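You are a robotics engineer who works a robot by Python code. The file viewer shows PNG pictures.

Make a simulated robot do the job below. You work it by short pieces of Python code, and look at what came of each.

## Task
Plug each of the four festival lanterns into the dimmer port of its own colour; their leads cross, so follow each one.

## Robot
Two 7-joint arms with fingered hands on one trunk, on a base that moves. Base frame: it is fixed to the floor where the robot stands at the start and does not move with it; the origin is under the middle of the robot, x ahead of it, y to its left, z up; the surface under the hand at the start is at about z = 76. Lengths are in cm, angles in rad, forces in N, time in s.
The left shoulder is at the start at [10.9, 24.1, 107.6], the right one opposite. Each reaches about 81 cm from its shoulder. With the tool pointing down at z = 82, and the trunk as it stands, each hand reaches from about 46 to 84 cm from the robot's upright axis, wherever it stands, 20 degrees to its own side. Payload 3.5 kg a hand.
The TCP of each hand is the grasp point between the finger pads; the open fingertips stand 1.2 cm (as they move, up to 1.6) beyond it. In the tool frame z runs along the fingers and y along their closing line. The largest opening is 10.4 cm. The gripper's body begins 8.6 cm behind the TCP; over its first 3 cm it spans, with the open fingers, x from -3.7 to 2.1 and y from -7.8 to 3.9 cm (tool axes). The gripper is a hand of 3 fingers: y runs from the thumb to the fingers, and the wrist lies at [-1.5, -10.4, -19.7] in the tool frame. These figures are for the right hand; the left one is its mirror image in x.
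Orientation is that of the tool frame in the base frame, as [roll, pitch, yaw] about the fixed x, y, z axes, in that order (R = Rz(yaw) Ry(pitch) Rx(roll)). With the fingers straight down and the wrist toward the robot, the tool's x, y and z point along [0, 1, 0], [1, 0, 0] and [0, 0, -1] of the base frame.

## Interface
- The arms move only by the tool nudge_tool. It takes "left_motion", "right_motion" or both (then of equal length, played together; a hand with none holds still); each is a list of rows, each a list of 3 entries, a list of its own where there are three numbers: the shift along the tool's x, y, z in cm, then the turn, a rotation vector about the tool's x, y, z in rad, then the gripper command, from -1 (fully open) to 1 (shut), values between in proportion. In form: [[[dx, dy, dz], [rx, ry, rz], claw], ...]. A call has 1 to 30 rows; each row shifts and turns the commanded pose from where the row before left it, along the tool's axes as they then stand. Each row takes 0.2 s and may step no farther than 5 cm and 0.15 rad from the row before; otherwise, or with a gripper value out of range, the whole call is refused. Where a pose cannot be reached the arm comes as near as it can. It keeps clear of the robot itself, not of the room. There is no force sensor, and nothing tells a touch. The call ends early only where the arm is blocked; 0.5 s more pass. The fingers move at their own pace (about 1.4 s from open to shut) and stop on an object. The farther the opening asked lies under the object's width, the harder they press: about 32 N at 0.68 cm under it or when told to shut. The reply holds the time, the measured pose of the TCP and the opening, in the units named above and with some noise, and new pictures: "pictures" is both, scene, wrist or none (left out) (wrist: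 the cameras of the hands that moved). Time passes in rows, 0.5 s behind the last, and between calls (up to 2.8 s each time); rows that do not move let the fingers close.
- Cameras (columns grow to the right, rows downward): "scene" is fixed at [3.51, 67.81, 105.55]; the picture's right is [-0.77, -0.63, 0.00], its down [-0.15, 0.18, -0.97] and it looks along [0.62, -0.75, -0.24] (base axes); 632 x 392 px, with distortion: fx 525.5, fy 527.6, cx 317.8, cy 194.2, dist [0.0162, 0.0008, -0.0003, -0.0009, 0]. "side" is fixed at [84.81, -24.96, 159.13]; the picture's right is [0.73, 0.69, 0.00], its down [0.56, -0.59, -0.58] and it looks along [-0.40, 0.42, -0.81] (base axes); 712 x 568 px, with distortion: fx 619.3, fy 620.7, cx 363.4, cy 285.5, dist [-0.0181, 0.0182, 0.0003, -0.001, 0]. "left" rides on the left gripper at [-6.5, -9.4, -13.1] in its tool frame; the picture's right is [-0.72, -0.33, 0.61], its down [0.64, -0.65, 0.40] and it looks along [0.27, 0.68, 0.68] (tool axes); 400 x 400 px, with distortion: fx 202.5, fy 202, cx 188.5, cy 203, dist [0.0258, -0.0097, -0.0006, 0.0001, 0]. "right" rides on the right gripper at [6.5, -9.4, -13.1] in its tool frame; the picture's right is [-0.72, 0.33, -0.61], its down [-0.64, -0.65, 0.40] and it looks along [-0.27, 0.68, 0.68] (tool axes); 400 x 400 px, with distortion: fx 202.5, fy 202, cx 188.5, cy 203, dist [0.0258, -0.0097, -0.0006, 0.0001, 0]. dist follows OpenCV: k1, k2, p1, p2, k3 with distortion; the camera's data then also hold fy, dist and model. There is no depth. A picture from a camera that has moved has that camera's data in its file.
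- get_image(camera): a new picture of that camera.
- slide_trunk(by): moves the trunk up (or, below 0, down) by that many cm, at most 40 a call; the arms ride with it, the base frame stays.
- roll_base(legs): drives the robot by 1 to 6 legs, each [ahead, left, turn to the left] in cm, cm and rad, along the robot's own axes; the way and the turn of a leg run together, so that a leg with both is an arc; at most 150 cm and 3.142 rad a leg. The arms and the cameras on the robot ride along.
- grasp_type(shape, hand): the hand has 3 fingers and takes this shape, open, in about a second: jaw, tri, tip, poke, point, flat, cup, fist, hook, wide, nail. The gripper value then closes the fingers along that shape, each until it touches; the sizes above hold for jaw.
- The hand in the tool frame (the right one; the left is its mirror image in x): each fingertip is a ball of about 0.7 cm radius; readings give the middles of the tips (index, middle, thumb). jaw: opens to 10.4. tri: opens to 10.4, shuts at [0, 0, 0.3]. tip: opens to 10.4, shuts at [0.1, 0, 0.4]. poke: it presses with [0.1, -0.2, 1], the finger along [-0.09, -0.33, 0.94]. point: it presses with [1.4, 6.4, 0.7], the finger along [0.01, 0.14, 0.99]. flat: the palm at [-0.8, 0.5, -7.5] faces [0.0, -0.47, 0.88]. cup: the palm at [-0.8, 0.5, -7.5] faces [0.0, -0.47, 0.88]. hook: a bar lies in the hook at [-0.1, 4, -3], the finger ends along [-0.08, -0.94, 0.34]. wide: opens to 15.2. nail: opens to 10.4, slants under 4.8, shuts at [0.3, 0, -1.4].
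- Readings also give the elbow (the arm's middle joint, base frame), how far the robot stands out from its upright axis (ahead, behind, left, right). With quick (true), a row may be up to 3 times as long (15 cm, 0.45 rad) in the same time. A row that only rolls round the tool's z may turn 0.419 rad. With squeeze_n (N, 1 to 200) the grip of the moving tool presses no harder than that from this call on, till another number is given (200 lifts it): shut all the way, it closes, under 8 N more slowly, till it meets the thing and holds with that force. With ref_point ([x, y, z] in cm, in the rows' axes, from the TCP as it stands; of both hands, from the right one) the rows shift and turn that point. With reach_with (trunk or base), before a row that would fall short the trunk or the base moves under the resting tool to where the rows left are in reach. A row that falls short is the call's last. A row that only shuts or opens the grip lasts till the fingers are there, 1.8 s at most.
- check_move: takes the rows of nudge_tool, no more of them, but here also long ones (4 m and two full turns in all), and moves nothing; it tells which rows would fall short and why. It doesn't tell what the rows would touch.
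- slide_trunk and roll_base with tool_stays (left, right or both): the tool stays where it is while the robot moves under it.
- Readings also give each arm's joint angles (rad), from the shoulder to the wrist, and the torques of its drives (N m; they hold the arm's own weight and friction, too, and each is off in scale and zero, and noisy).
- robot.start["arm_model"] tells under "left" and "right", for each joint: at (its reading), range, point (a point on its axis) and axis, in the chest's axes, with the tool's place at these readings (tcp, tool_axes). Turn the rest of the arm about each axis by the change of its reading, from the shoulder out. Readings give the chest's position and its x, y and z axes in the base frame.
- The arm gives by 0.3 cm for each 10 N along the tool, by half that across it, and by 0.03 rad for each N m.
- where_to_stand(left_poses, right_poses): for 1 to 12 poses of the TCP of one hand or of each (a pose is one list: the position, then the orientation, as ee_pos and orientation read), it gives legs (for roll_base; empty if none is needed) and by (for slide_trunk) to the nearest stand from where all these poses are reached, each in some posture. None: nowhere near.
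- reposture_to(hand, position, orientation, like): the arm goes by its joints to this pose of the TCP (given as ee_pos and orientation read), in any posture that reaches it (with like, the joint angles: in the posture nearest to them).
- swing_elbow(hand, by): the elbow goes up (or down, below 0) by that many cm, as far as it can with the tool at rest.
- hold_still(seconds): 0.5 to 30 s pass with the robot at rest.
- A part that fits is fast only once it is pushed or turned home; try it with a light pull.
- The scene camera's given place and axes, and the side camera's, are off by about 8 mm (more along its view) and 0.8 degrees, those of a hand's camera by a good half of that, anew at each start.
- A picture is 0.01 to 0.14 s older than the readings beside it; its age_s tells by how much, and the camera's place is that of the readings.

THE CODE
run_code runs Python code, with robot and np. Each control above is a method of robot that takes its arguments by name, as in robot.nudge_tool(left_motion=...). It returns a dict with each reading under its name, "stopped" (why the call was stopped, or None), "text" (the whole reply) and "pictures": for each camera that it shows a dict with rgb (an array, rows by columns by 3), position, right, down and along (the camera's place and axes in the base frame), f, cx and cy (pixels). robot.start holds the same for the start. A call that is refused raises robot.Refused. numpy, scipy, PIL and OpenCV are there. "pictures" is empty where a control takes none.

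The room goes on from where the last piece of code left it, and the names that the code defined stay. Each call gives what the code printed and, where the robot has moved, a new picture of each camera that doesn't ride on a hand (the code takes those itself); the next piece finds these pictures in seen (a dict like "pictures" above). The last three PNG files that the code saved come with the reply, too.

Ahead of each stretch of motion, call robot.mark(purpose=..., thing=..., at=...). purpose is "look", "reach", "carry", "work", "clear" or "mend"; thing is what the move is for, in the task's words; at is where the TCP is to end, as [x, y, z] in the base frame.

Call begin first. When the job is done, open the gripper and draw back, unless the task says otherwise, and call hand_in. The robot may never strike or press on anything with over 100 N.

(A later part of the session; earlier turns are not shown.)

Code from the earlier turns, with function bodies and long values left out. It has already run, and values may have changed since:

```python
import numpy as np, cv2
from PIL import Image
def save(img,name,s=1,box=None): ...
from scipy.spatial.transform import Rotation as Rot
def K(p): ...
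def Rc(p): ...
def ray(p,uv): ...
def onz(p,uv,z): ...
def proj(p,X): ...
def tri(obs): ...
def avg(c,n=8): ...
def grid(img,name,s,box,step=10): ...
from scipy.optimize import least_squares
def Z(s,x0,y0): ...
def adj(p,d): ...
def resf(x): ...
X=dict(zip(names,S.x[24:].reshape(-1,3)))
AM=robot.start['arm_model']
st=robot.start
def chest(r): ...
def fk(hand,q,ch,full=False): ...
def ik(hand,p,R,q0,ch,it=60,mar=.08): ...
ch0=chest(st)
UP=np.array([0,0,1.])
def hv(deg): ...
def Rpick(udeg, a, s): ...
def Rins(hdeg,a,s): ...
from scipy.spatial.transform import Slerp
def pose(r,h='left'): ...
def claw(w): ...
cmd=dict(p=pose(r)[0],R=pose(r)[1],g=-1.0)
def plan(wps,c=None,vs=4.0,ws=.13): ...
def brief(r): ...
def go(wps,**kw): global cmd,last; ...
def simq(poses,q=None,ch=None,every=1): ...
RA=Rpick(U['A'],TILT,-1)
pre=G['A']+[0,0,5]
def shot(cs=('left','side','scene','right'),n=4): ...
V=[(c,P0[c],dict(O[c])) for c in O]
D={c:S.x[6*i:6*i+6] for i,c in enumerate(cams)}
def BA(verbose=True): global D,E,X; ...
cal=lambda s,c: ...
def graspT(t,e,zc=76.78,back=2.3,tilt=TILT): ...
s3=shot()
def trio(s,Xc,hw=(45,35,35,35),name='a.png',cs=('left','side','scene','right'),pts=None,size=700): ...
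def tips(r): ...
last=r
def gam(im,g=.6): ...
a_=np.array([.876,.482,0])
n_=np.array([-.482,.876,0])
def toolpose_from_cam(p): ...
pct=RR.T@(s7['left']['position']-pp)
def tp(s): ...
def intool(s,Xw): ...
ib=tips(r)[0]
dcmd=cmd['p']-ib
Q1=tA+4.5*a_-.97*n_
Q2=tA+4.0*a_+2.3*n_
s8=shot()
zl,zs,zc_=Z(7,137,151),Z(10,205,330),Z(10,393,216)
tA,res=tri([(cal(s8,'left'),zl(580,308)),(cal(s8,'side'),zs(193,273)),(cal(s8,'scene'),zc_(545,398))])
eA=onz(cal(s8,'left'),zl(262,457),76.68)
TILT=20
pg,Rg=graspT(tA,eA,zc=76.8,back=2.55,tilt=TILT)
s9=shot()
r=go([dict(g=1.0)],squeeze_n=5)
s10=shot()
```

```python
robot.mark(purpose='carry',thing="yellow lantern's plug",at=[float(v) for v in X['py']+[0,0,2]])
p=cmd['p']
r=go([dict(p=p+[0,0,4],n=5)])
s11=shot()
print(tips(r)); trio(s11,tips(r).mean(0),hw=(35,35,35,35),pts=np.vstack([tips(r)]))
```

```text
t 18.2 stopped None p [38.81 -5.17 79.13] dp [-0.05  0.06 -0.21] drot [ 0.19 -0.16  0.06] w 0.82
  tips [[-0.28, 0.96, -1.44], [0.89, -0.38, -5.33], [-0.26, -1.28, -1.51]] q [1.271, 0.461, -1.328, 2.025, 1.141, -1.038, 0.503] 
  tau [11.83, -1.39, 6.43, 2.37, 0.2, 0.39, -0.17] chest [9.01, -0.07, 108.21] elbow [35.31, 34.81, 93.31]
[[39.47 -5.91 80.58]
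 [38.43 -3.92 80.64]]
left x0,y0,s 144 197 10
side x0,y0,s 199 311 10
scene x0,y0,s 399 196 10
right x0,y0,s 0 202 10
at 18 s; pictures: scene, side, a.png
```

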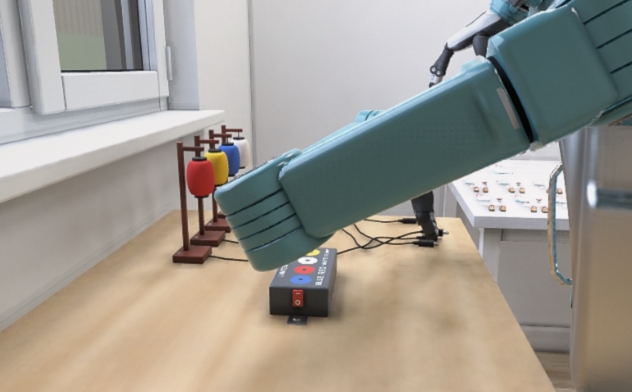

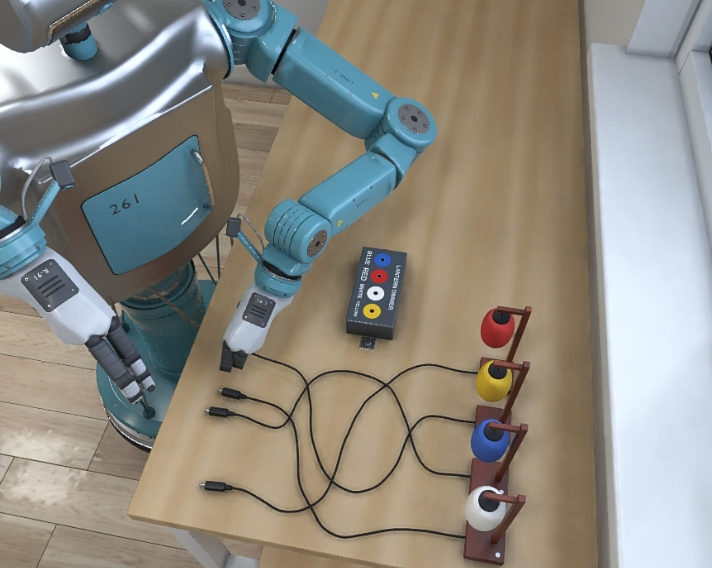

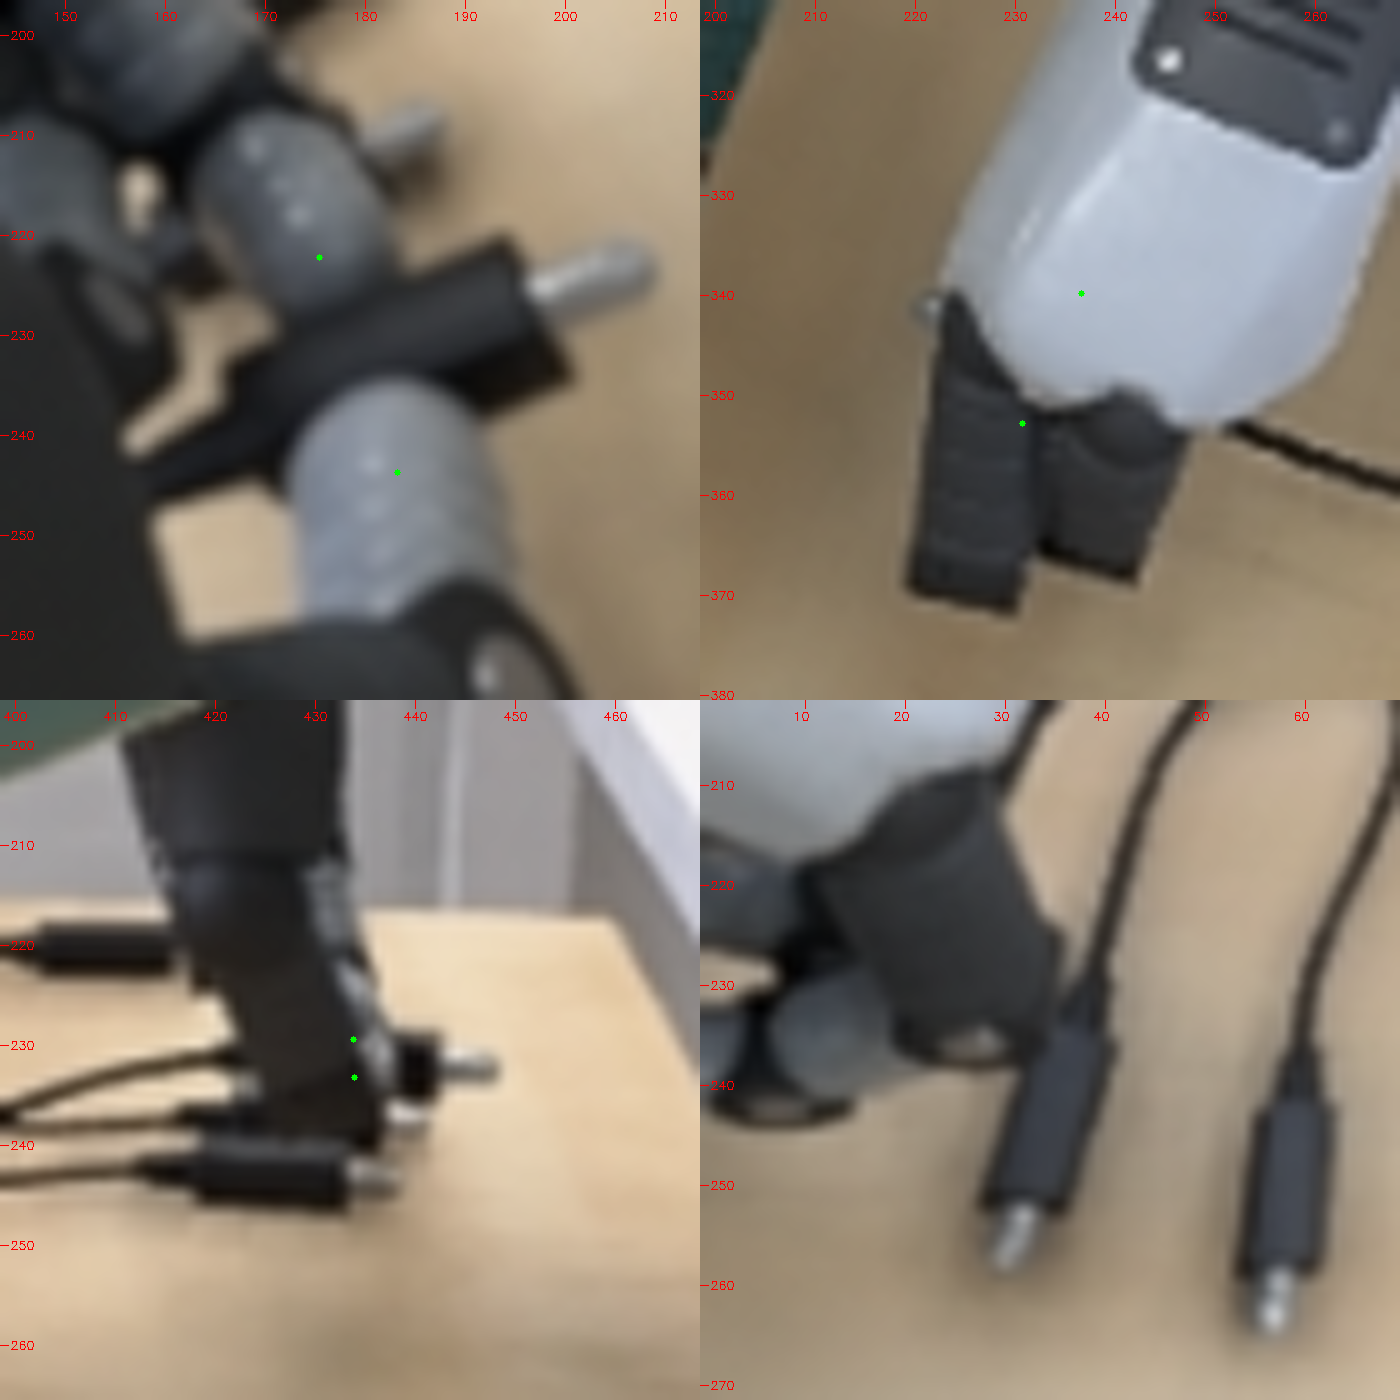

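```python
zl,zc_=Z(10,144,197),Z(10,399,196)
Xt,res=tri([(cal(s11,'left'),zl(655,262)),(cal(s11,'scene'),zc_(498,371)),(cal(s11,'side'),Z(10,199,311)(213,305))]); print(Xt,res,intool(s11,Xt))
TIP=intool(s11,Xt)
HY=-50
Ri=Rins(HY,TILT,-1)
def tcp_for(tipw,R): return np.array(tipw)-R@TIP
pend=tcp_for(X['py']+[0,0,2.5],Ri)
Rm=Slerp([0,1],Rot.from_matrix([cmd['R'],Ri]))(.5).as_matrix()
wps=[dict(p=(cmd['p']+pend)/2+[0,0,2.5],R=Rm),dict(p=pend,R=Ri)]
rows,poses,c=plan(wps); simq(poses)
for p,R in poses: print('cam',p+R@pct,'tip',p+R@TIP)
print(robot.check_move(left_motion=rows)['text'])
```

```text
[36.72 -5.71 80.58] [array([-1.3, -0.3]), array([0.6, 0.4]), array([ 0.1, -0.2])] [-2.37 -0.51 -0.84]
0 [39.54 -4.13 79.98] [ 1.27  0.51 -1.32  2.07  1.13 -1.01  0.4 ] e0.00 m0.45 elb [35. 36. 94.] wr [41.  9. 98.]
1 [40.23 -3.03 80.62] [ 1.27  0.56 -1.3   2.11  1.12 -0.98  0.29] e0.00 m0.41 elb [34. 38. 94.] wr [40. 11. 98.]
2 [40.91 -1.94 81.26] [ 1.27  0.61 -1.28  2.14  1.12 -0.94  0.17] e0.00 m0.37 elb [34. 39. 94.] wr [40. 12. 99.]
3 [41.6  -0.84 81.9 ] [ 1.26  0.66 -1.27  2.17  1.13 -0.9   0.03] e0.00 m0.34 elb [33. 40. 95.] wr [40. 14. 99.]
4 [42.28  0.26 82.54] [ 1.25  0.71 -1.25  2.2   1.15 -0.86 -0.11] e0.00 m0.32 elb [32. 42. 95.] wr [40. 15. 99.]
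5 [42.97  1.36 83.18] [ 1.23  0.77 -1.22  2.21  1.19 -0.81 -0.27] e0.00 m0.30 elb [31. 43. 95.] wr [40. 17. 99.]
6 [43.65  2.46 83.82] [ 1.22  0.82 -1.2   2.22  1.25 -0.75 -0.45] e0.00 m0.29 elb [30. 44. 96.] wr [40. 18. 99.]
7 [44.34  3.56 84.46] [ 1.2   0.87 -1.18  2.23  1.34 -0.7  -0.65] e0.00 m0.29 elb [29. 45. 96.] wr [40. 20. 99.]
8 [45.02  4.66 84.47] [ 1.17  0.92 -1.16  2.21  1.44 -0.65 -0.89] e0.00 m0.30 elb [28. 46. 96.] wr [41. 22. 98.]
9 [45.71  5.75 84.49] [ 1.12  0.96 -1.12  2.19  1.57 -0.61 -1.17] e0.00 m0.33 elb [27. 47. 96.] wr [41. 23. 98.]
10 [46.39  6.85 84.5 ] [ 1.04  0.98 -1.04  2.15  1.72 -0.62 -1.46] e0.00 m0.36 elb [25. 48. 95.] wr [42. 25. 97.]
11 [47.08  7.95 84.52] [ 0.93  0.98 -0.92  2.11  1.84 -0.68 -1.73] e0.00 m0.40 elb [24. 48. 94.] wr [42. 27. 96.]
12 [47.76  9.05 84.53] [ 0.79  0.94 -0.75  2.06  1.9  -0.79 -1.95] e0.00 m0.45 elb [23. 47. 92.] wr [43. 28. 95.]
13 [48.45 10.15 84.55] [ 0.67  0.86 -0.56  2.    1.92 -0.94 -2.14] e0.00 m0.51 elb [22. 46. 90.] wr [44. 30. 94.]
14 [49.13 11.25 84.56] [ 0.58  0.75 -0.38  1.93  1.9  -1.12 -2.3 ] e0.00 m0.58 elb [21. 44. 87.] wr [45. 31. 94.]
15 [49.82 12.35 84.58] [ 0.55  0.64 -0.25  1.86  1.88 -1.3  -2.45] e0.00 m0.55 elb [21. 41. 85.] wr [46. 33. 93.]
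cam [32.84  4.11 93.75] tip [37.42 -4.46 81.38]
cam [32.72  5.94 93.49] tip [37.95 -3.19 81.79]
cam [32.75  7.8  93.14] tip [38.52 -1.91 82.19]
cam [32.94  9.68 92.72] tip [39.13 -0.64 82.58]
cam [33.29 11.56 92.24] tip [39.78  0.64 82.96]
cam [33.82 13.44 91.72] tip [40.47  1.91 83.33]
cam [34.51 15.3  91.17] tip [41.19  3.17 83.7 ]
cam [35.38 17.13 90.62] tip [41.95  4.43 84.08]
cam [36.41 18.92 89.46] tip [42.75  5.67 83.84]
cam [37.61 20.66 88.33] tip [43.59  6.9  83.6 ]
cam [38.97 22.34 87.25] tip [44.45  8.11 83.39]
cam [40.47 23.95 86.24] tip [45.35  9.31 83.19]
cam [42.1  25.48 85.31] tip [46.28 10.49 83.01]
cam [43.86 26.93 84.48] tip [47.23 11.65 82.86]
cam [45.71 28.28 83.75] tip [48.19 12.78 82.73]
cam [47.65 29.55 83.15] tip [49.17 13.9  82.63]
every row is in reach
left fingertips at the last pose, as now bent (base frame): [[48.1, 12.8, 84.6], [47.1, 16.2, 87.1], [49.8, 14.4, 84.7]]
at 18 s; pictures: scene, side
```

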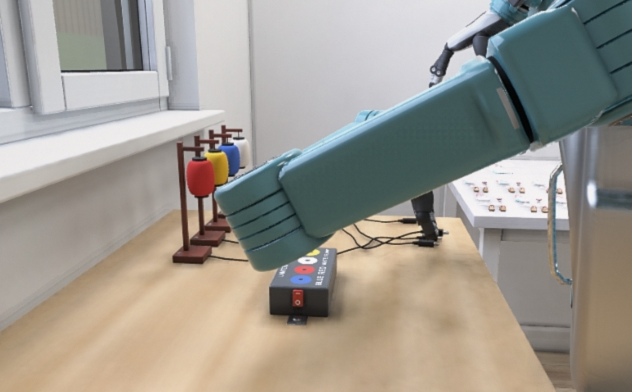

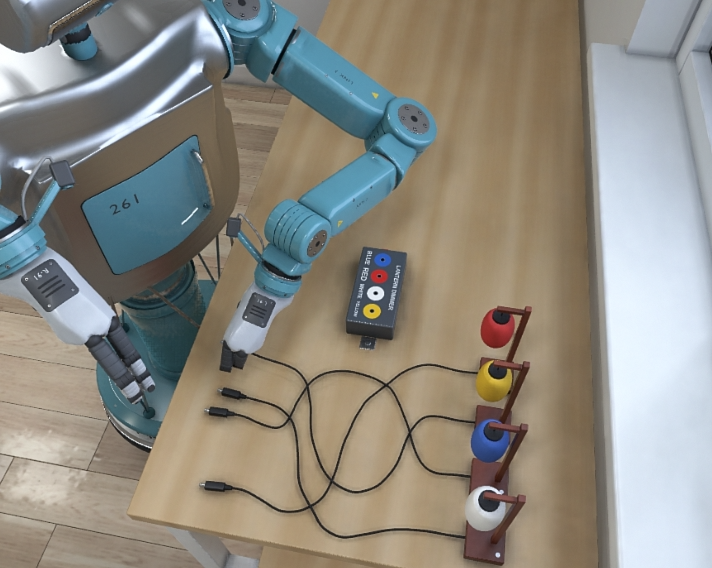

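```python
def ikmin(p,R,q,ch):
    q=np.array(q,float); rg=np.array(AM['left']['range'])
    for k in range(6):
        pp,RR,pts,axs=fk('left',q,ch,True)
        e=np.r_[(p-pp)/20,Rot.from_matrix(R@RR.T).as_rotvec()]
        J=np.vstack([np.cross(axs,pp-pts).T/20,axs.T])
        q=np.clip(q+J.T@np.linalg.solve(J@J.T+1e-4*np.eye(6),e),rg[:,0]-.005,rg[:,1])
    return q,np.linalg.norm(e)*20,pts
rows_,ps_,_=plan([dict(p=pre,R=RA)],c=dict(p=pose(st)[0],R=pose(st)[1],g=-1),vs=1,ws=.03)
q=st['left_joint angles']
for p,R in ps_: q,e,pts=ikmin(p,R,q,ch0)
print('minnorm',q,pts[3],'actual [1.201,0.497,-1.204,1.868,1.431,-0.904,0.483]')
o,d=ray(cal(s3,'scene'),(285,316)); el=np.array([32.99,35.57,90.13]); t=(el-o)@d; print('elbow low',o+d*t-el)
for dz in [0,5,10]:
  ch=(chest(last)[0]+[0,0,dz],chest(last)[1])
  for h in [-65,-50,-35]:
    out=[]
    for port in ['py','pb']:
        R_=Rins(h,TILT,-1); pe=tcp_for(X[port]-[0,0,1],R_)
        _,ps_,_=plan([dict(p=pe+[0,0,4],R=R_),dict(p=pe)],vs=1,ws=.04)
        q=last['left_joint angles']
        for p,R in ps_: q,e,pts=ikmin(p,R,q,ch)
        out.append(f'{port} e{e:.1f} q{q} elb{pts[3].round(0)}')
    print(dz,h,*out)
  q,e,m,pts=ik('left',*graspT(X['tD'].copy(),X['eD'].copy(),tilt=20),last['left_joint angles'],ch); print('  D',q,e,m)
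```

```text
minnorm [ 1.08  0.44 -1.05  1.87  1.35 -1.03  0.46] [32.69 34.67 89.57] actual [1.201,0.497,-1.204,1.868,1.431,-0.904,0.483]
elbow low [-1.31  2.42 -5.29]
0 -65 py e0.0 q[ 0.92  0.83 -0.86  1.56  2.31 -1.28 -2.88] elb[26. 45. 92.] pb e0.7 q[ 0.71  1.11 -0.74  1.68  2.45 -1.36 -3.01] elb[20. 50. 95.]
0 -50 py e0.0 q[ 0.86  0.99 -0.93  1.79  2.36 -0.88 -2.83] elb[23. 48. 94.] pb e1.1 q[ 0.52  1.25 -0.67  1.87  2.55 -1.   -3.01] elb[16. 52. 98.]
0 -35 py e0.0 q[ 0.9   1.11 -1.11  1.99  2.4  -0.45 -2.79] elb[21. 50. 96.] pb e1.5 q[ 0.18  1.32 -0.43  2.06  2.6  -0.65 -3.01] elb[13. 53. 99.]
  D [ 1.35 -0.11 -1.35  1.08  1.21 -0.87  0.28] 2.7551573996117953e-14 0.2888663052676641
5 -65 py e0.3 q[ 0.89  0.78 -0.92  1.43  2.31 -1.29 -3.01] elb[26. 44. 95.] pb e1.0 q[ 0.54  0.93 -0.53  1.55  2.26 -1.48 -3.01] elb[19. 47. 95.]
5 -50 py e0.0 q[ 0.82  0.93 -0.99  1.67  2.39 -0.89 -2.98] elb[23. 47. 97.] pb e0.7 q[ 0.34  1.05 -0.47  1.75  2.35 -1.12 -3.01] elb[15. 50. 97.]
5 -35 py e0.0 q[ 1.69  0.98 -2.26  1.87  0.71  0.49 -0.98] elb[ 29.  48. 108.] pb e0.0 q[ 1.83  1.25 -2.48  1.93  0.45  0.65 -0.88] elb[ 22.  52. 111.]
  D [ 1.26 -0.16 -1.35  0.95  1.2  -0.79  0.15] 4.0399361957441464e-14 0.24597988014381852
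10 -65 py e1.5 q[ 0.75  0.62 -0.71  1.27  2.11 -1.42 -3.01] elb[25. 40. 96.] pb e1.7 q[ 0.45  0.7  -0.3   1.39  2.01 -1.66 -3.01] elb[18. 43. 95.]
10 -50 py e0.8 q[ 0.68  0.79 -0.83  1.51  2.27 -1.   -3.01] elb[22. 44. 98.] pb e1.0 q[ 0.27  0.82 -0.31  1.59  2.14 -1.28 -3.01] elb[14. 46. 97.]
10 -35 py e0.0 q[ 1.36  0.96 -1.97  1.71  0.45  0.49 -0.85] elb[ 28.  47. 108.] pb e0.0 q[ 1.48  1.18 -2.22  1.78  0.44  0.69 -0.94] elb[ 23.  51. 112.]
  D [ 1.19 -0.23 -1.33  0.73  1.26 -0.71 -0.05] 3.007137012381025e-14 0.1685608616211535
at 18 s; pictures: none, as the robot has not moved
```

```python
robot.mark(purpose='carry',thing="yellow lantern's plug",at=[float(v) for v in tcp_for(X['py']-[0,0,.9],Ri)])
r=go([wps[0],dict(p=poses[11][0],R=poses[11][1])])
s12=shot()
ok=r['stopped'] is None and r['left_grip_width']>.5 and r['left_elbow'][2]>88
if ok:
    r=go([wps[1]]); s13=shot()
    trio(s13,X['py']+[0,0,2.5],hw=(50,35),cs=('left','side'),pts=np.vstack([tips(r),X['py'],pose(r)[0]+pose(r)[1]@TIP]))
save(s12['left']['rgb'],'b.png',3)
```

```text
t 21.0 stopped None p [47.29  7.95 84.37] dp [ 0.21 -0.   -0.15] drot [-0.3  -0.01  0.39] w 0.82
  tips [[-0.28, 0.96, -1.44], [0.89, -0.38, -5.33], [-0.26, -1.28, -1.51]] q [1.145, 1.042, -1.189, 2.108, 1.977, -0.541, -1.812] 
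  tau [9.57, 2.95, 5.79, 2.0, 0.4, 0.3, -0.02] chest [8.99, -0.08, 108.26] elbow [25.32, 48.66, 97.66]
t 22.3 stopped None p [49.81 12.42 84.51] dp [-0.01  0.07 -0.07] drot [-0.22 -0.2  -0.33] w 0.82
  tips [[-0.28, 0.96, -1.44], [0.89, -0.38, -5.33], [-0.26, -1.28, -1.51]] q [0.887, 1.011, -0.871, 1.854, 2.337, -0.901, -2.726] 
  tau [9.32, 3.87, 5.83, 2.63, 0.76, 0.06, -0.1] chest [9.0, -0.06, 108.26] elbow [23.02, 48.6, 94.25]
left x0,y0,s 156 173 7
side x0,y0,s 337 266 10
at 22 s; pictures: scene, side, a.png, b.png
```

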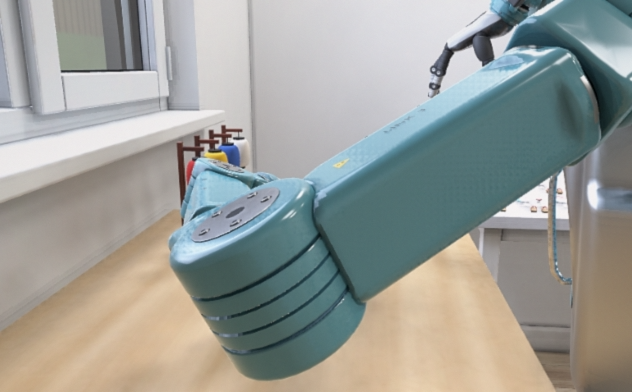

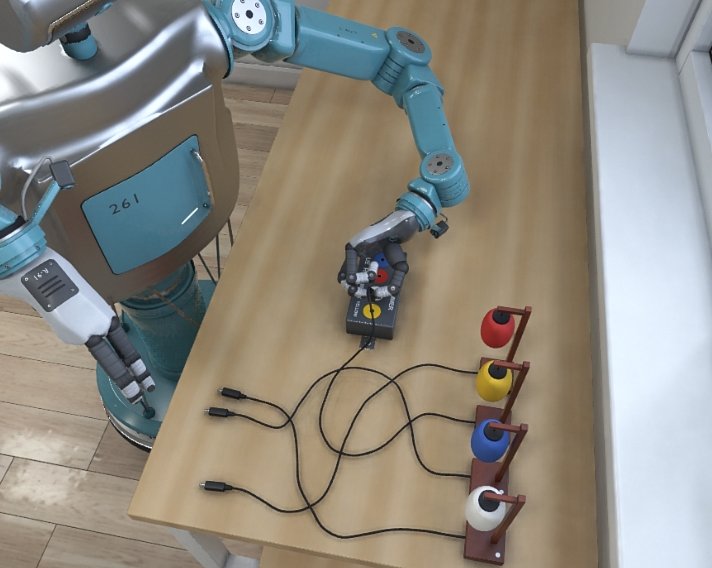

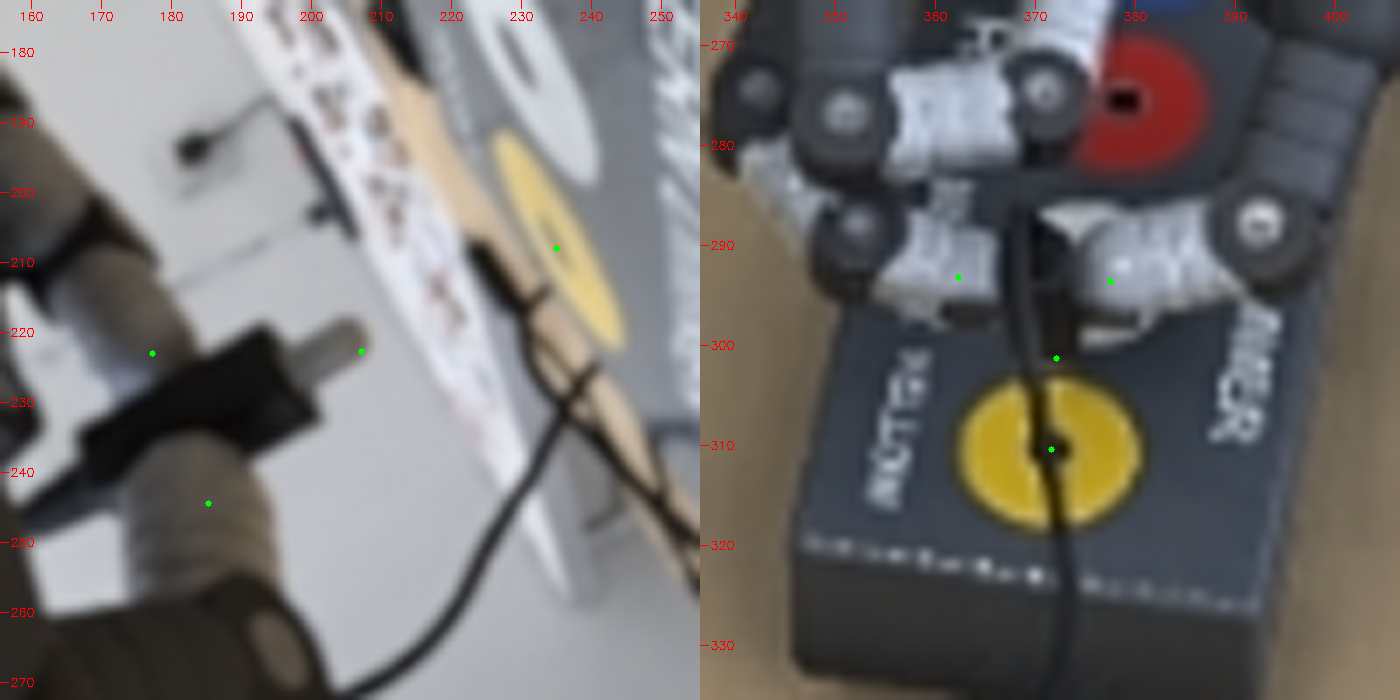

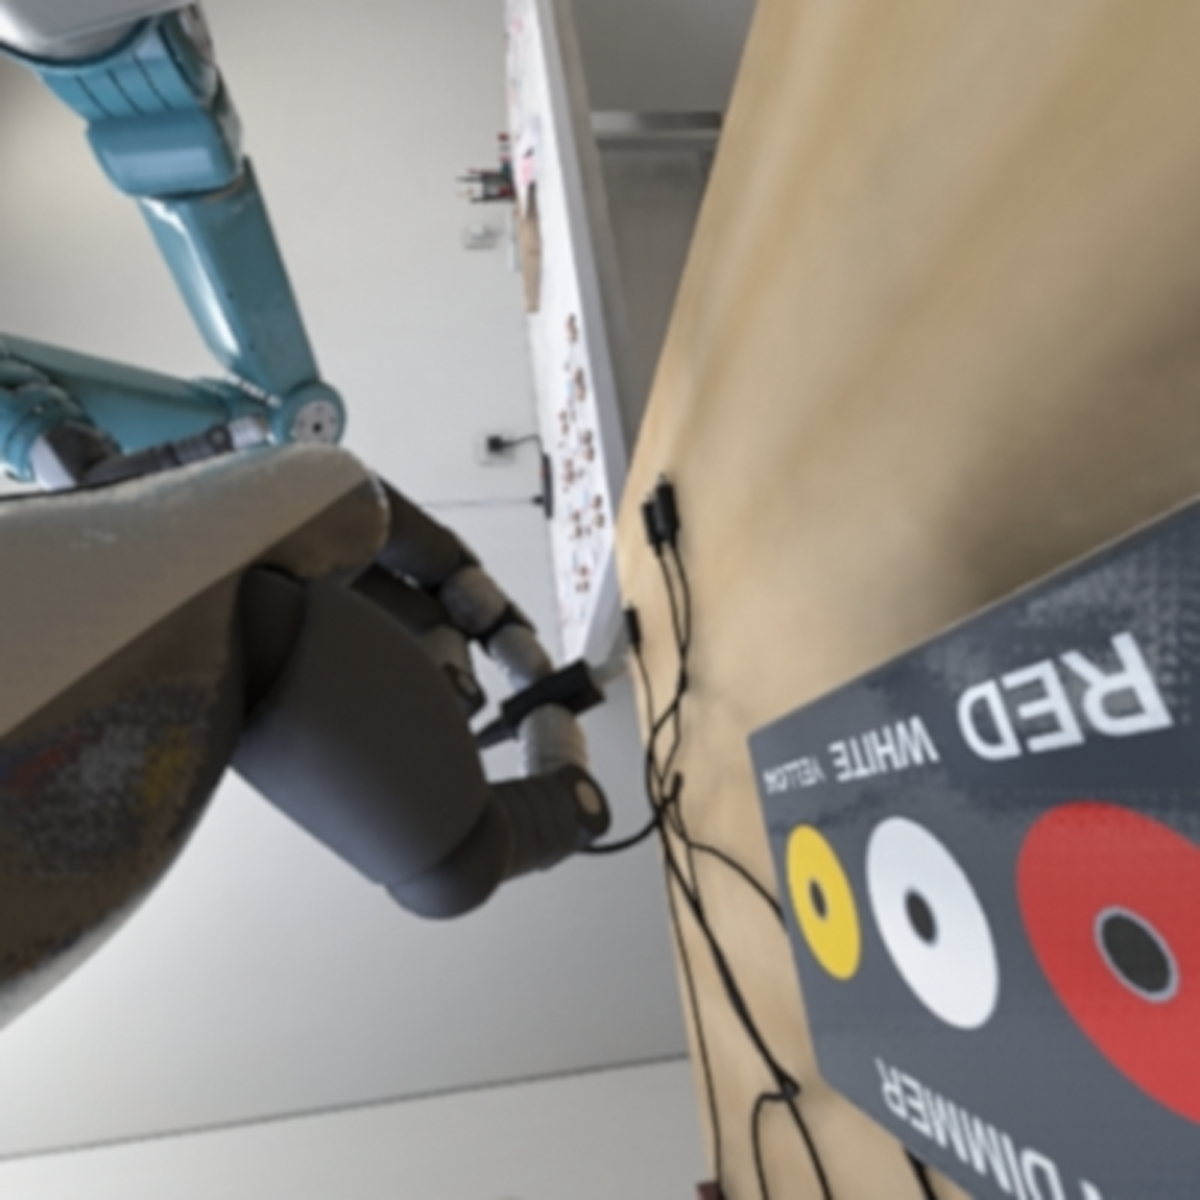

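```python
s13=shot(n=10)
grid(gam(s13['side']['rgb'],.55),'a.png',24,(352,275,396,322),step=5)
grid(gam(s13['left']['rgb'],.6),'b.png',12,(150,150,270,260))
grid(s12['left']['rgb'],'c.png',8,(240,230,400,380))
for n in ['py','pw','pr']: print(n,proj(cal(s12,'left'),X[n]),proj(cal(s13,'left'),X[n]))
```

```text
py [[270.17 299.44]] [[234.99 207.96]]
pw [[303.45 305.24]] [[229.39 181.41]]
pr [[373.38 317.98]] [[220.89 140.43]]
at 22 s; pictures: a.png, b.png, c.png
```

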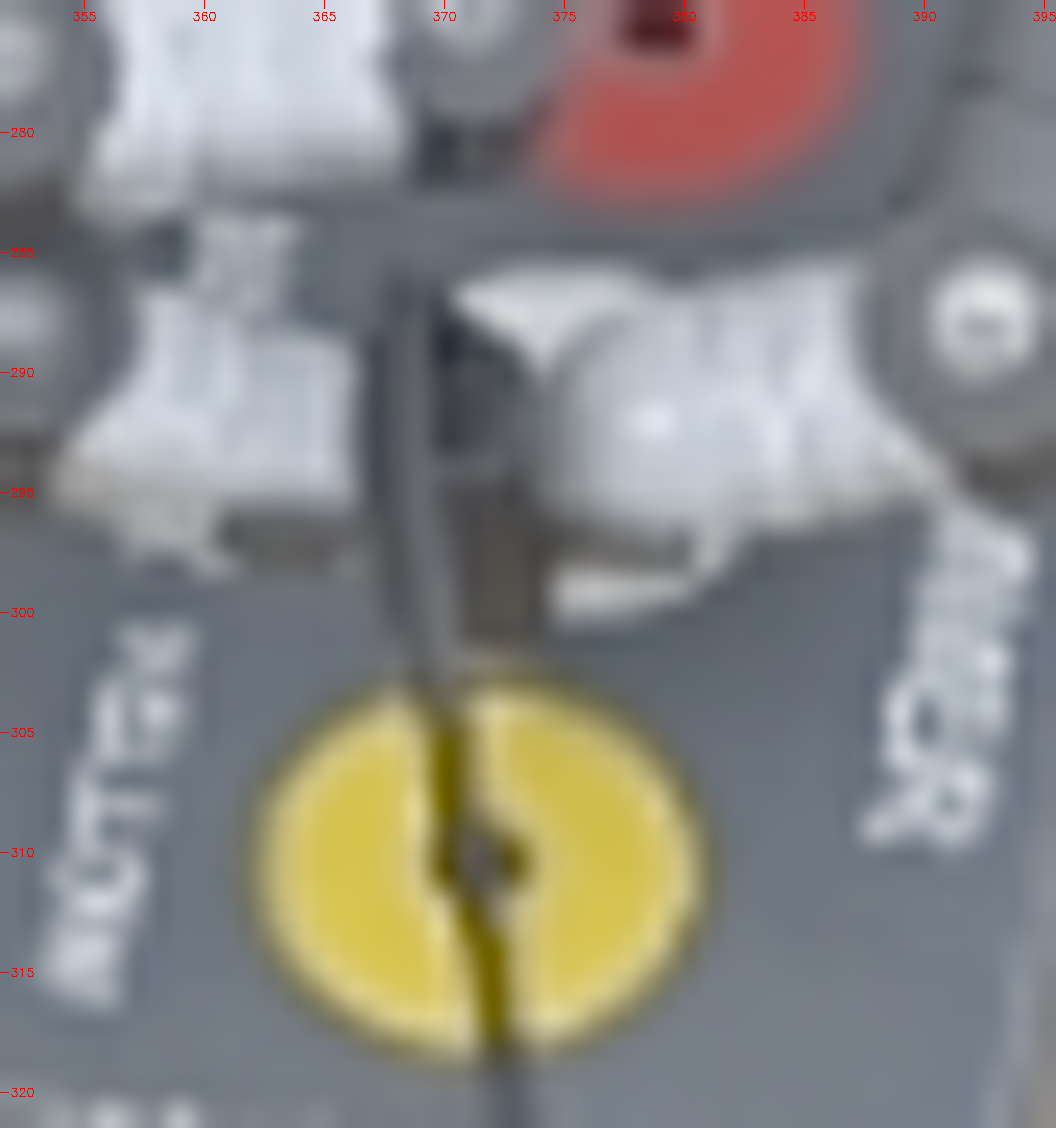

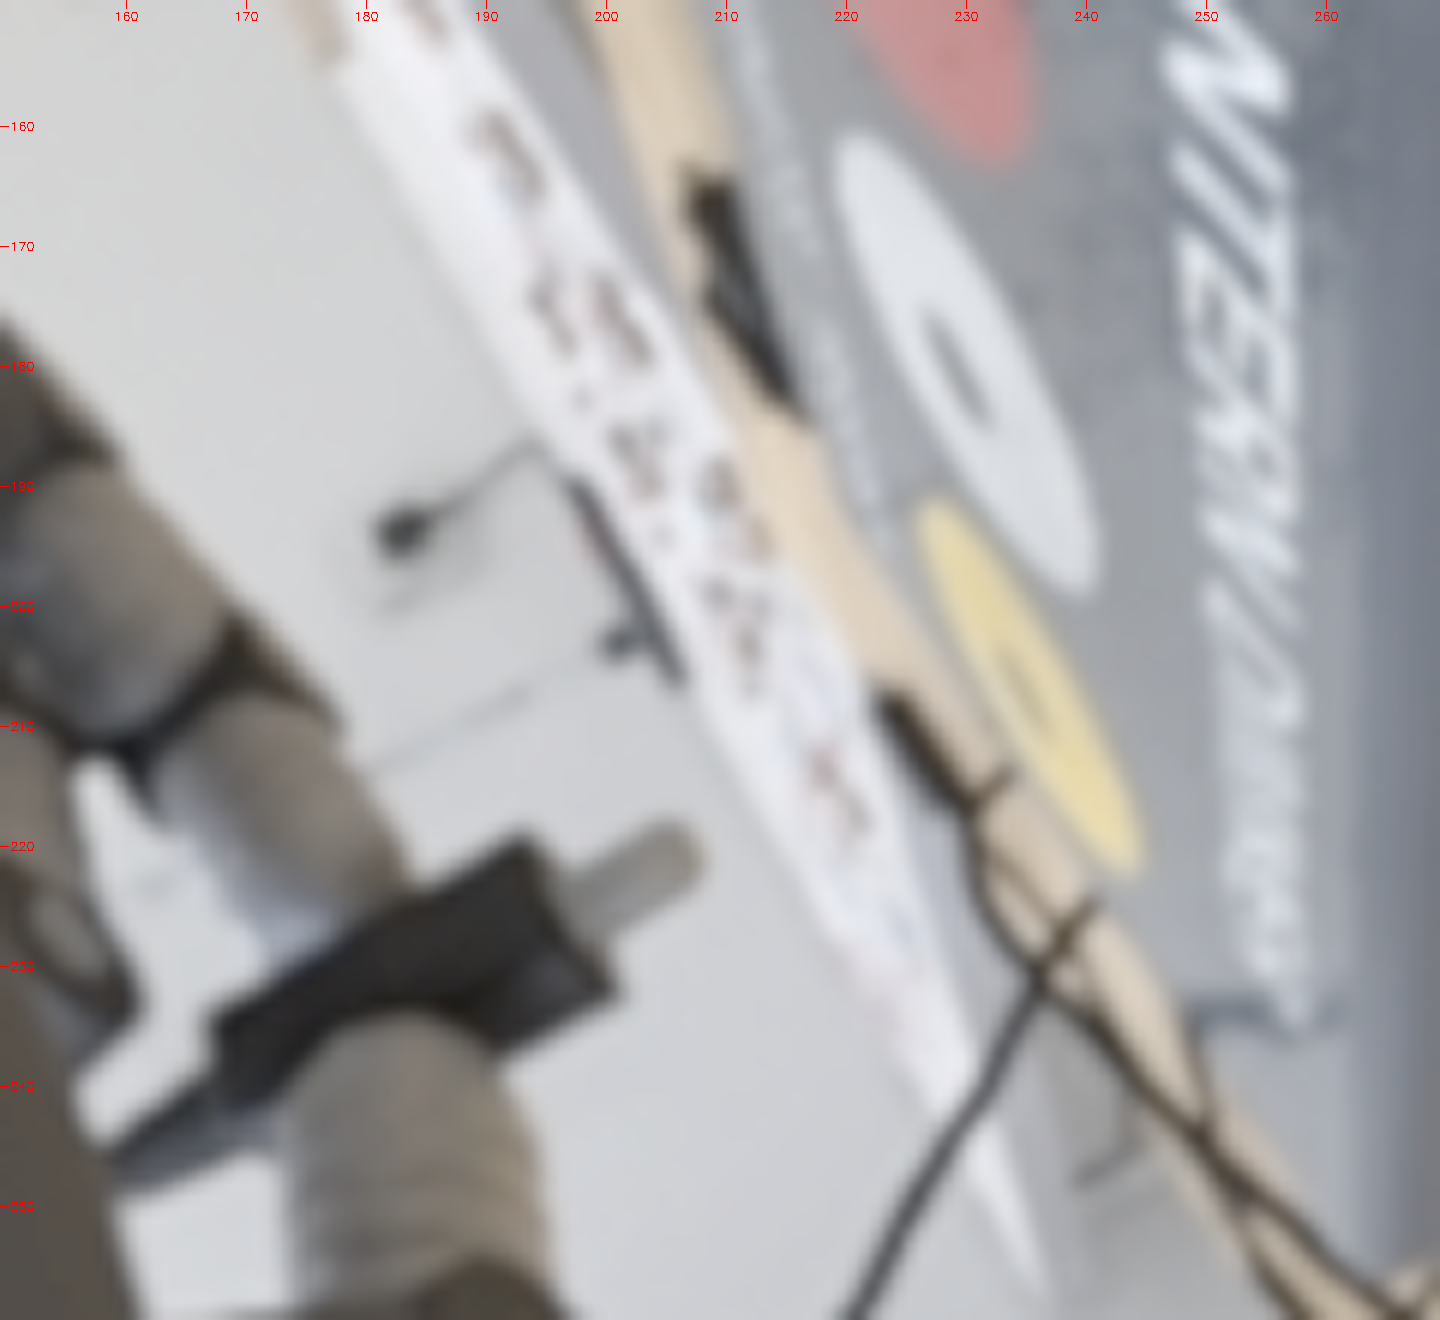

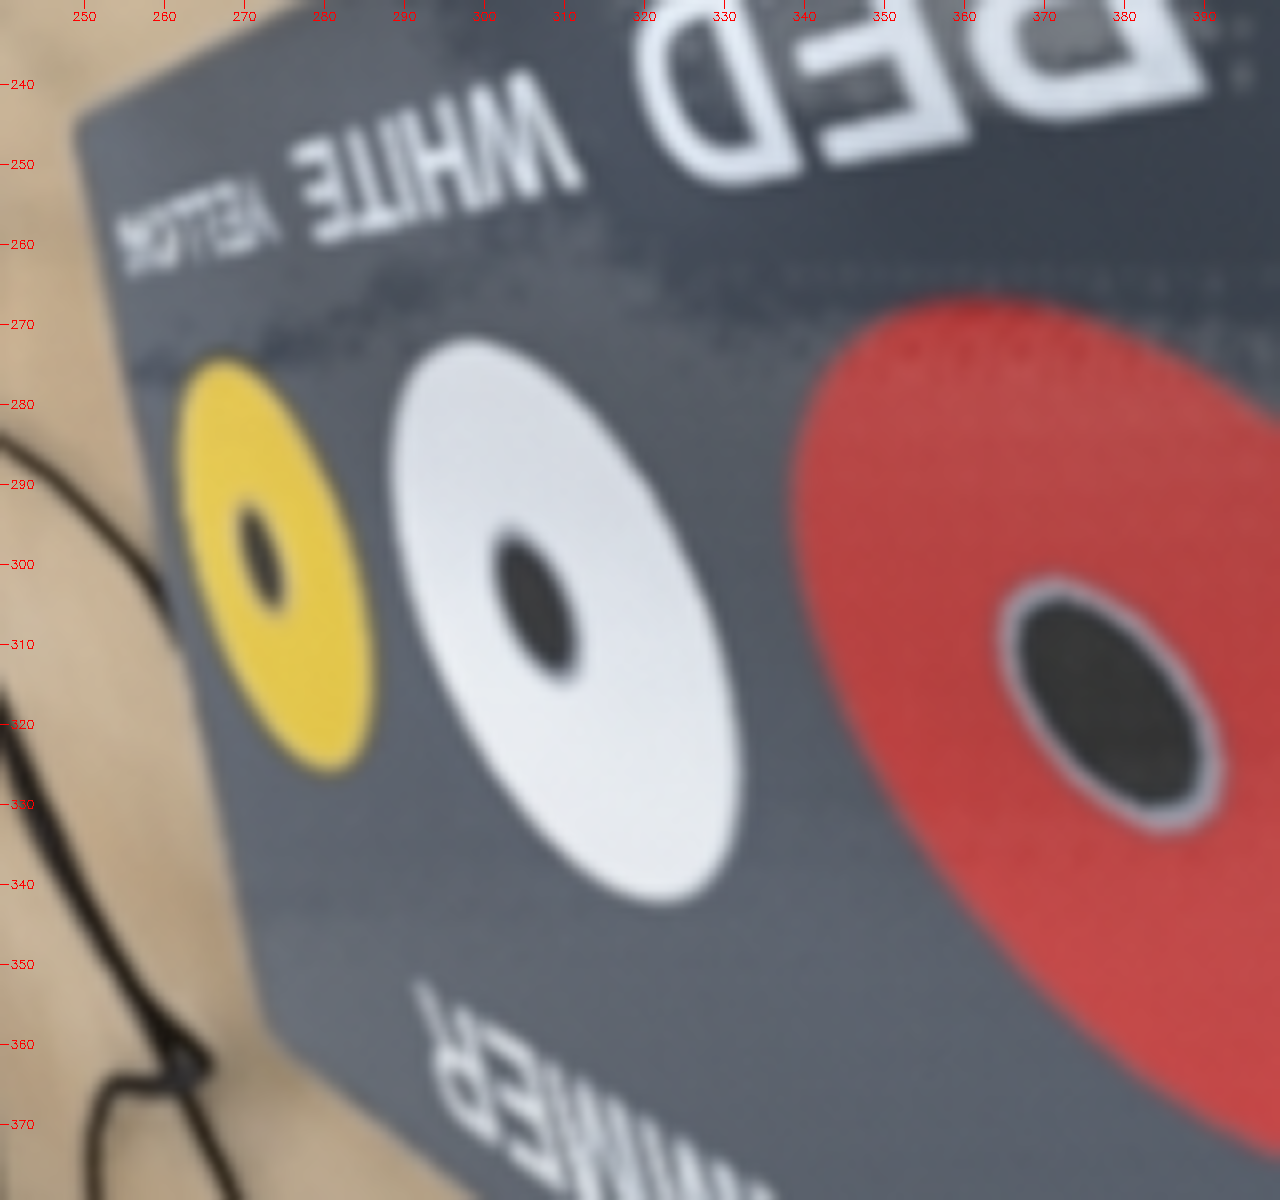

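```python
za=Z(8,240,230); zb=Z(12,150,150)
V.append(('left',s12['left'],dict(py=za(261,557),pw=za(536,607),pr=za(1110,705),c4=za(72,125),c3=za(268,1035))))
V.append(('left',s13['left'],dict(py=zb(1026,692),pw=zb(958,372))))
BA(False)
for n in ['py','pw','pr','pb']: print(n,X[n],*[np.round(proj(adj(p,D[c]+e),X[n])[0]-o[n],1) for (c,p,o),e in zip(V,E) if n in o])
print(E[-2:])
for n in ['py','pw']: print(proj(cal(s13,'left'),X[n])-V[-1][2][n])
LP,LB,LR=.93,3.55,4.55
def fitplug(s,obs,prior=None):
    # obs: (cam, uv, dist from tip or None for 'somewhere on the axis', sigma)
    p,R=tp(s)
    def f(x):
        t=x[:3]; ax=np.array([1,x[3],x[4]]); ax/=np.linalg.norm(ax); r=[]
        for c,uv,d,sg in obs:
            q=cal(s,c)
            if d is not None: r+=list((proj(q,p+R@(t+ax*d))[0]-uv)/sg)
            else:
                a,b=proj(q,[p+R@t,p+R@(t+ax*4)]); n=np.array([-(b-a)[1],(b-a)[0]]); r.append((np.array(uv)-a)@n/np.linalg.norm(n)/sg)
        if prior is not None:
            k=(prior[0]-t[0])/ax[0]; r.append(((t+ax*k)[1]-prior[1])/.08); r.append(((t+ax*k)[2]-prior[2])/.2)
        return np.array(r)
    S=least_squares(f,[-2.4,-.3,-.8,0,-.3]); x=S.x; ax=np.array([1,x[3],x[4]]); ax/=np.linalg.norm(ax)
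    print('res',S.fun,'\ntip',x[:3],'axis',ax,'world tip',p+R@x[:3],'world axis',R@ax); return x[:3],ax
zs=Z(24,352,275)
pm=np.array(last['left_fingertips'])[[0,2]].mean(0)
TIP,AX=fitplug(s13,[('left',zb(700,843),0,.6),('left',zb(570,912),LP,.5),('left',zb(640,868),None,.3),('left',zb(245,1088),LB,1),('left',zb(125,1165),None,.4),
  ('side',zs(485,660),0,.7),('side',zs(465,600),None,.4),('side',zs(450,440),None,.4),('side',zs(425,330),None,.6)],pm)
def plugpts(s): 
    p,R=tp(s); return np.array([p+R@(TIP+AX*d) for d in (0,LP,LB,LR)])
trio(s13,X['py']+[0,0,3.5],hw=(44,22),cs=('left','side'),pts=np.vstack([plugpts(s13),X['py']]))
```

```text
side [-0.35 -0.37 -0.47] [-0.27  0.07  0.04]
scene [ 0.17 -0.44 -2.47] [ 0.13  0.11 -0.07]
left [ 0.24  0.22 -0.04] [ 0.14 -0.39  0.08]
right [-0.32  0.01  0.28] [ 0.03 -0.14  0.16]
fix left [0.4  1.21]
fix scene [-0.24 -0.86]
fix side [-0.46  1.52]
py [49.15 13.92 80.1 ] [0.3 0.1] [0.2 0.1] [0.2 0.1] [0.  0.1] [-0.1  0. ] [0. 0.]
pw [47.3  16.79 80.09] [0.3 0. ] [ 0.1 -0.1] [0.1 0.1] [-0.2  0.1] [-0.1 -0.1] [ 0.2 -0. ]
pr [45.44 19.64 80.09] [0.1 0. ] [-0.1 -0.1] [0.1 0. ] [0.1 0. ] [-0.  0.]
pb [43.56 22.47 80.09] [ 0.2 -0.1] [ 0.1 -0. ] [ 0.1 -0.1]
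[[-0.04 -0.    0.01 -0.    0.   -0.  ]
 [ 0.03 -0.   -0.   -0.   -0.   -0.  ]]
[[ 0.52 -0.04]]
[[ 0.78 -0.09]]
res [-0.4  -0.62  0.55 -0.53  0.72 -0.64  0.98 -0.26 -0.8  -1.15 -0.07  0.73 -0.15 -0.71  0.55] 
tip [-2.49 -0.36 -0.92] axis [ 0.98  0.06 -0.2 ] world tip [48.99 13.95 82.43] world axis [ 0.04 -0.15  0.99]
left x0,y0,s 151 184 7
side x0,y0,s 350 276 15
at 22 s; pictures: a.png
```

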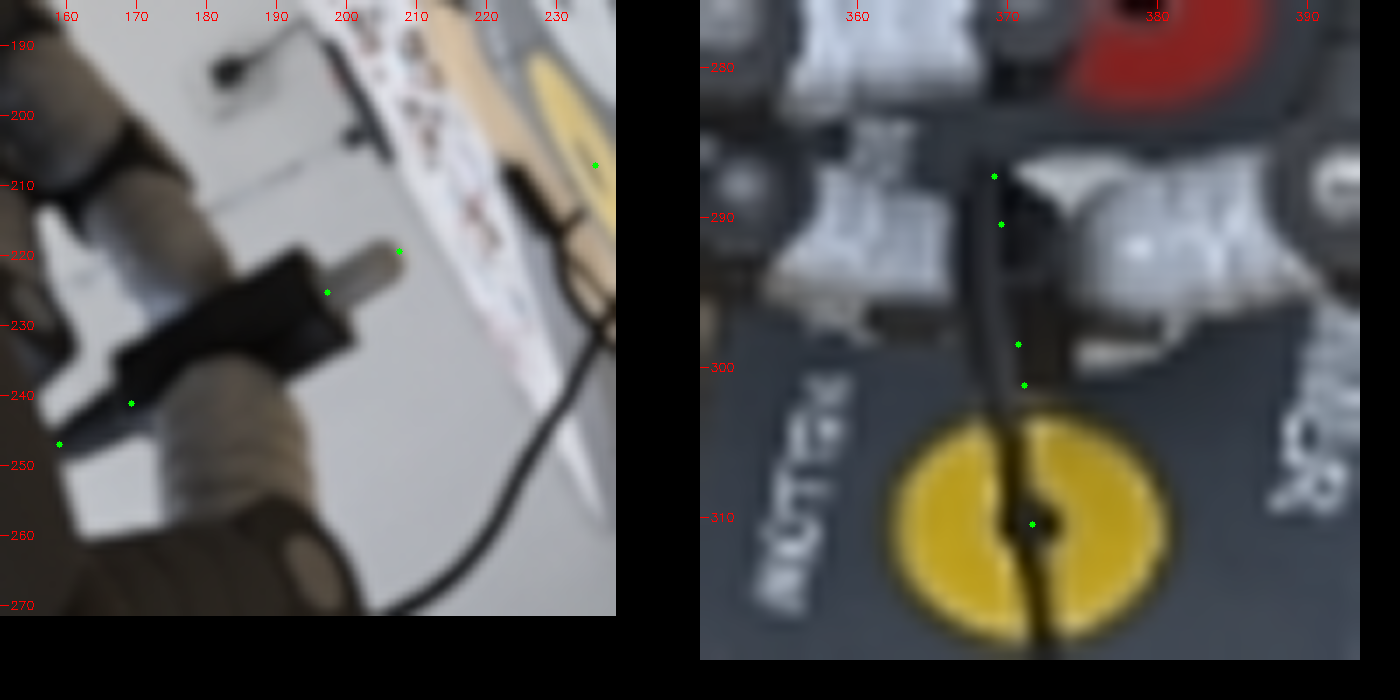

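```python
def upright(R,frac):
    a=R@AX; rv=np.cross(a,UP); rv=rv/np.linalg.norm(rv)*np.arcsin(np.linalg.norm(rv)); return Rot.from_rotvec(rv*frac).as_matrix()@R
for fr in (0,.4,.6,1):
    R_=upright(cmd['R'],fr); print(fr,R_@AX,'cam z seated',(tcp_for(X['py']-[0,0,LP],R_)+R_@pct)[2])
R_=upright(cmd['R'],.45)
r=go([dict(p=tcp_for(X['py']+[0,0,.4],R_),R=R_,n=3)])
s14=shot(('left','side'),10)
print(plugpts(s14)[0]-X['py'])
def view(s,port,name='a.png'):
    pp_=plugpts(s); ims=[]
    for c,h,sc_ in (('left',30,14),('side',20,21)):
        q=cal(s,c); uv=proj(q,pp_[1])[0]; x0=int(round(uv[0]))-h; y0=int(round(uv[1]))-h
        im=grid(gam(q['rgb'],.65),None,sc_,(x0,y0,x0+2*h,y0+2*h),step=5); print(c,'Z(%d,%d,%d)'%(sc_,x0,y0))
        for a,col in list(zip(proj(q,pp_),[(0,255,0)]*4))+[(proj(q,X[port])[0],(255,0,255))]: cv2.circle(im,(int((a[0]-x0+.5)*sc_),int((a[1]-y0+.5)*sc_)),3,col,-1)
        ims.append(im)
    Image.fromarray(np.hstack(ims)).save(name)
view(s14,'py')
```

```text
0 [ 0.05 -0.16  0.99] cam z seated 79.75999167480333
0.4 [ 0.03 -0.09  1.  ] cam z seated 78.74908637157874
0.6 [ 0.02 -0.06  1.  ] cam z seated 78.2440362484202
1 [-0. -0.  1.] cam z seated 77.23747803004076
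t 23.4 stopped None p [49.89 12.56 82.56] dp [-0.05  0.04 -0.08] drot [ 0.22 -0.08  0.09] w 0.82
  tips [[-0.28, 0.96, -1.44], [0.89, -0.38, -5.33], [-0.26, -1.28, -1.51]] q [0.738, 0.937, -0.744, 1.787, 2.33, -0.953, -2.827] 
  tau [9.42, 4.35, 5.78, 2.78, 0.72, 0.02, -0.13] chest [9.0, -0.06, 108.24] elbow [21.66, 47.07, 91.09]
[0.02 0.   0.07]
left Z(14,167,195)
side Z(21,352,287)
at 23 s; pictures: scene, side, a.png
```

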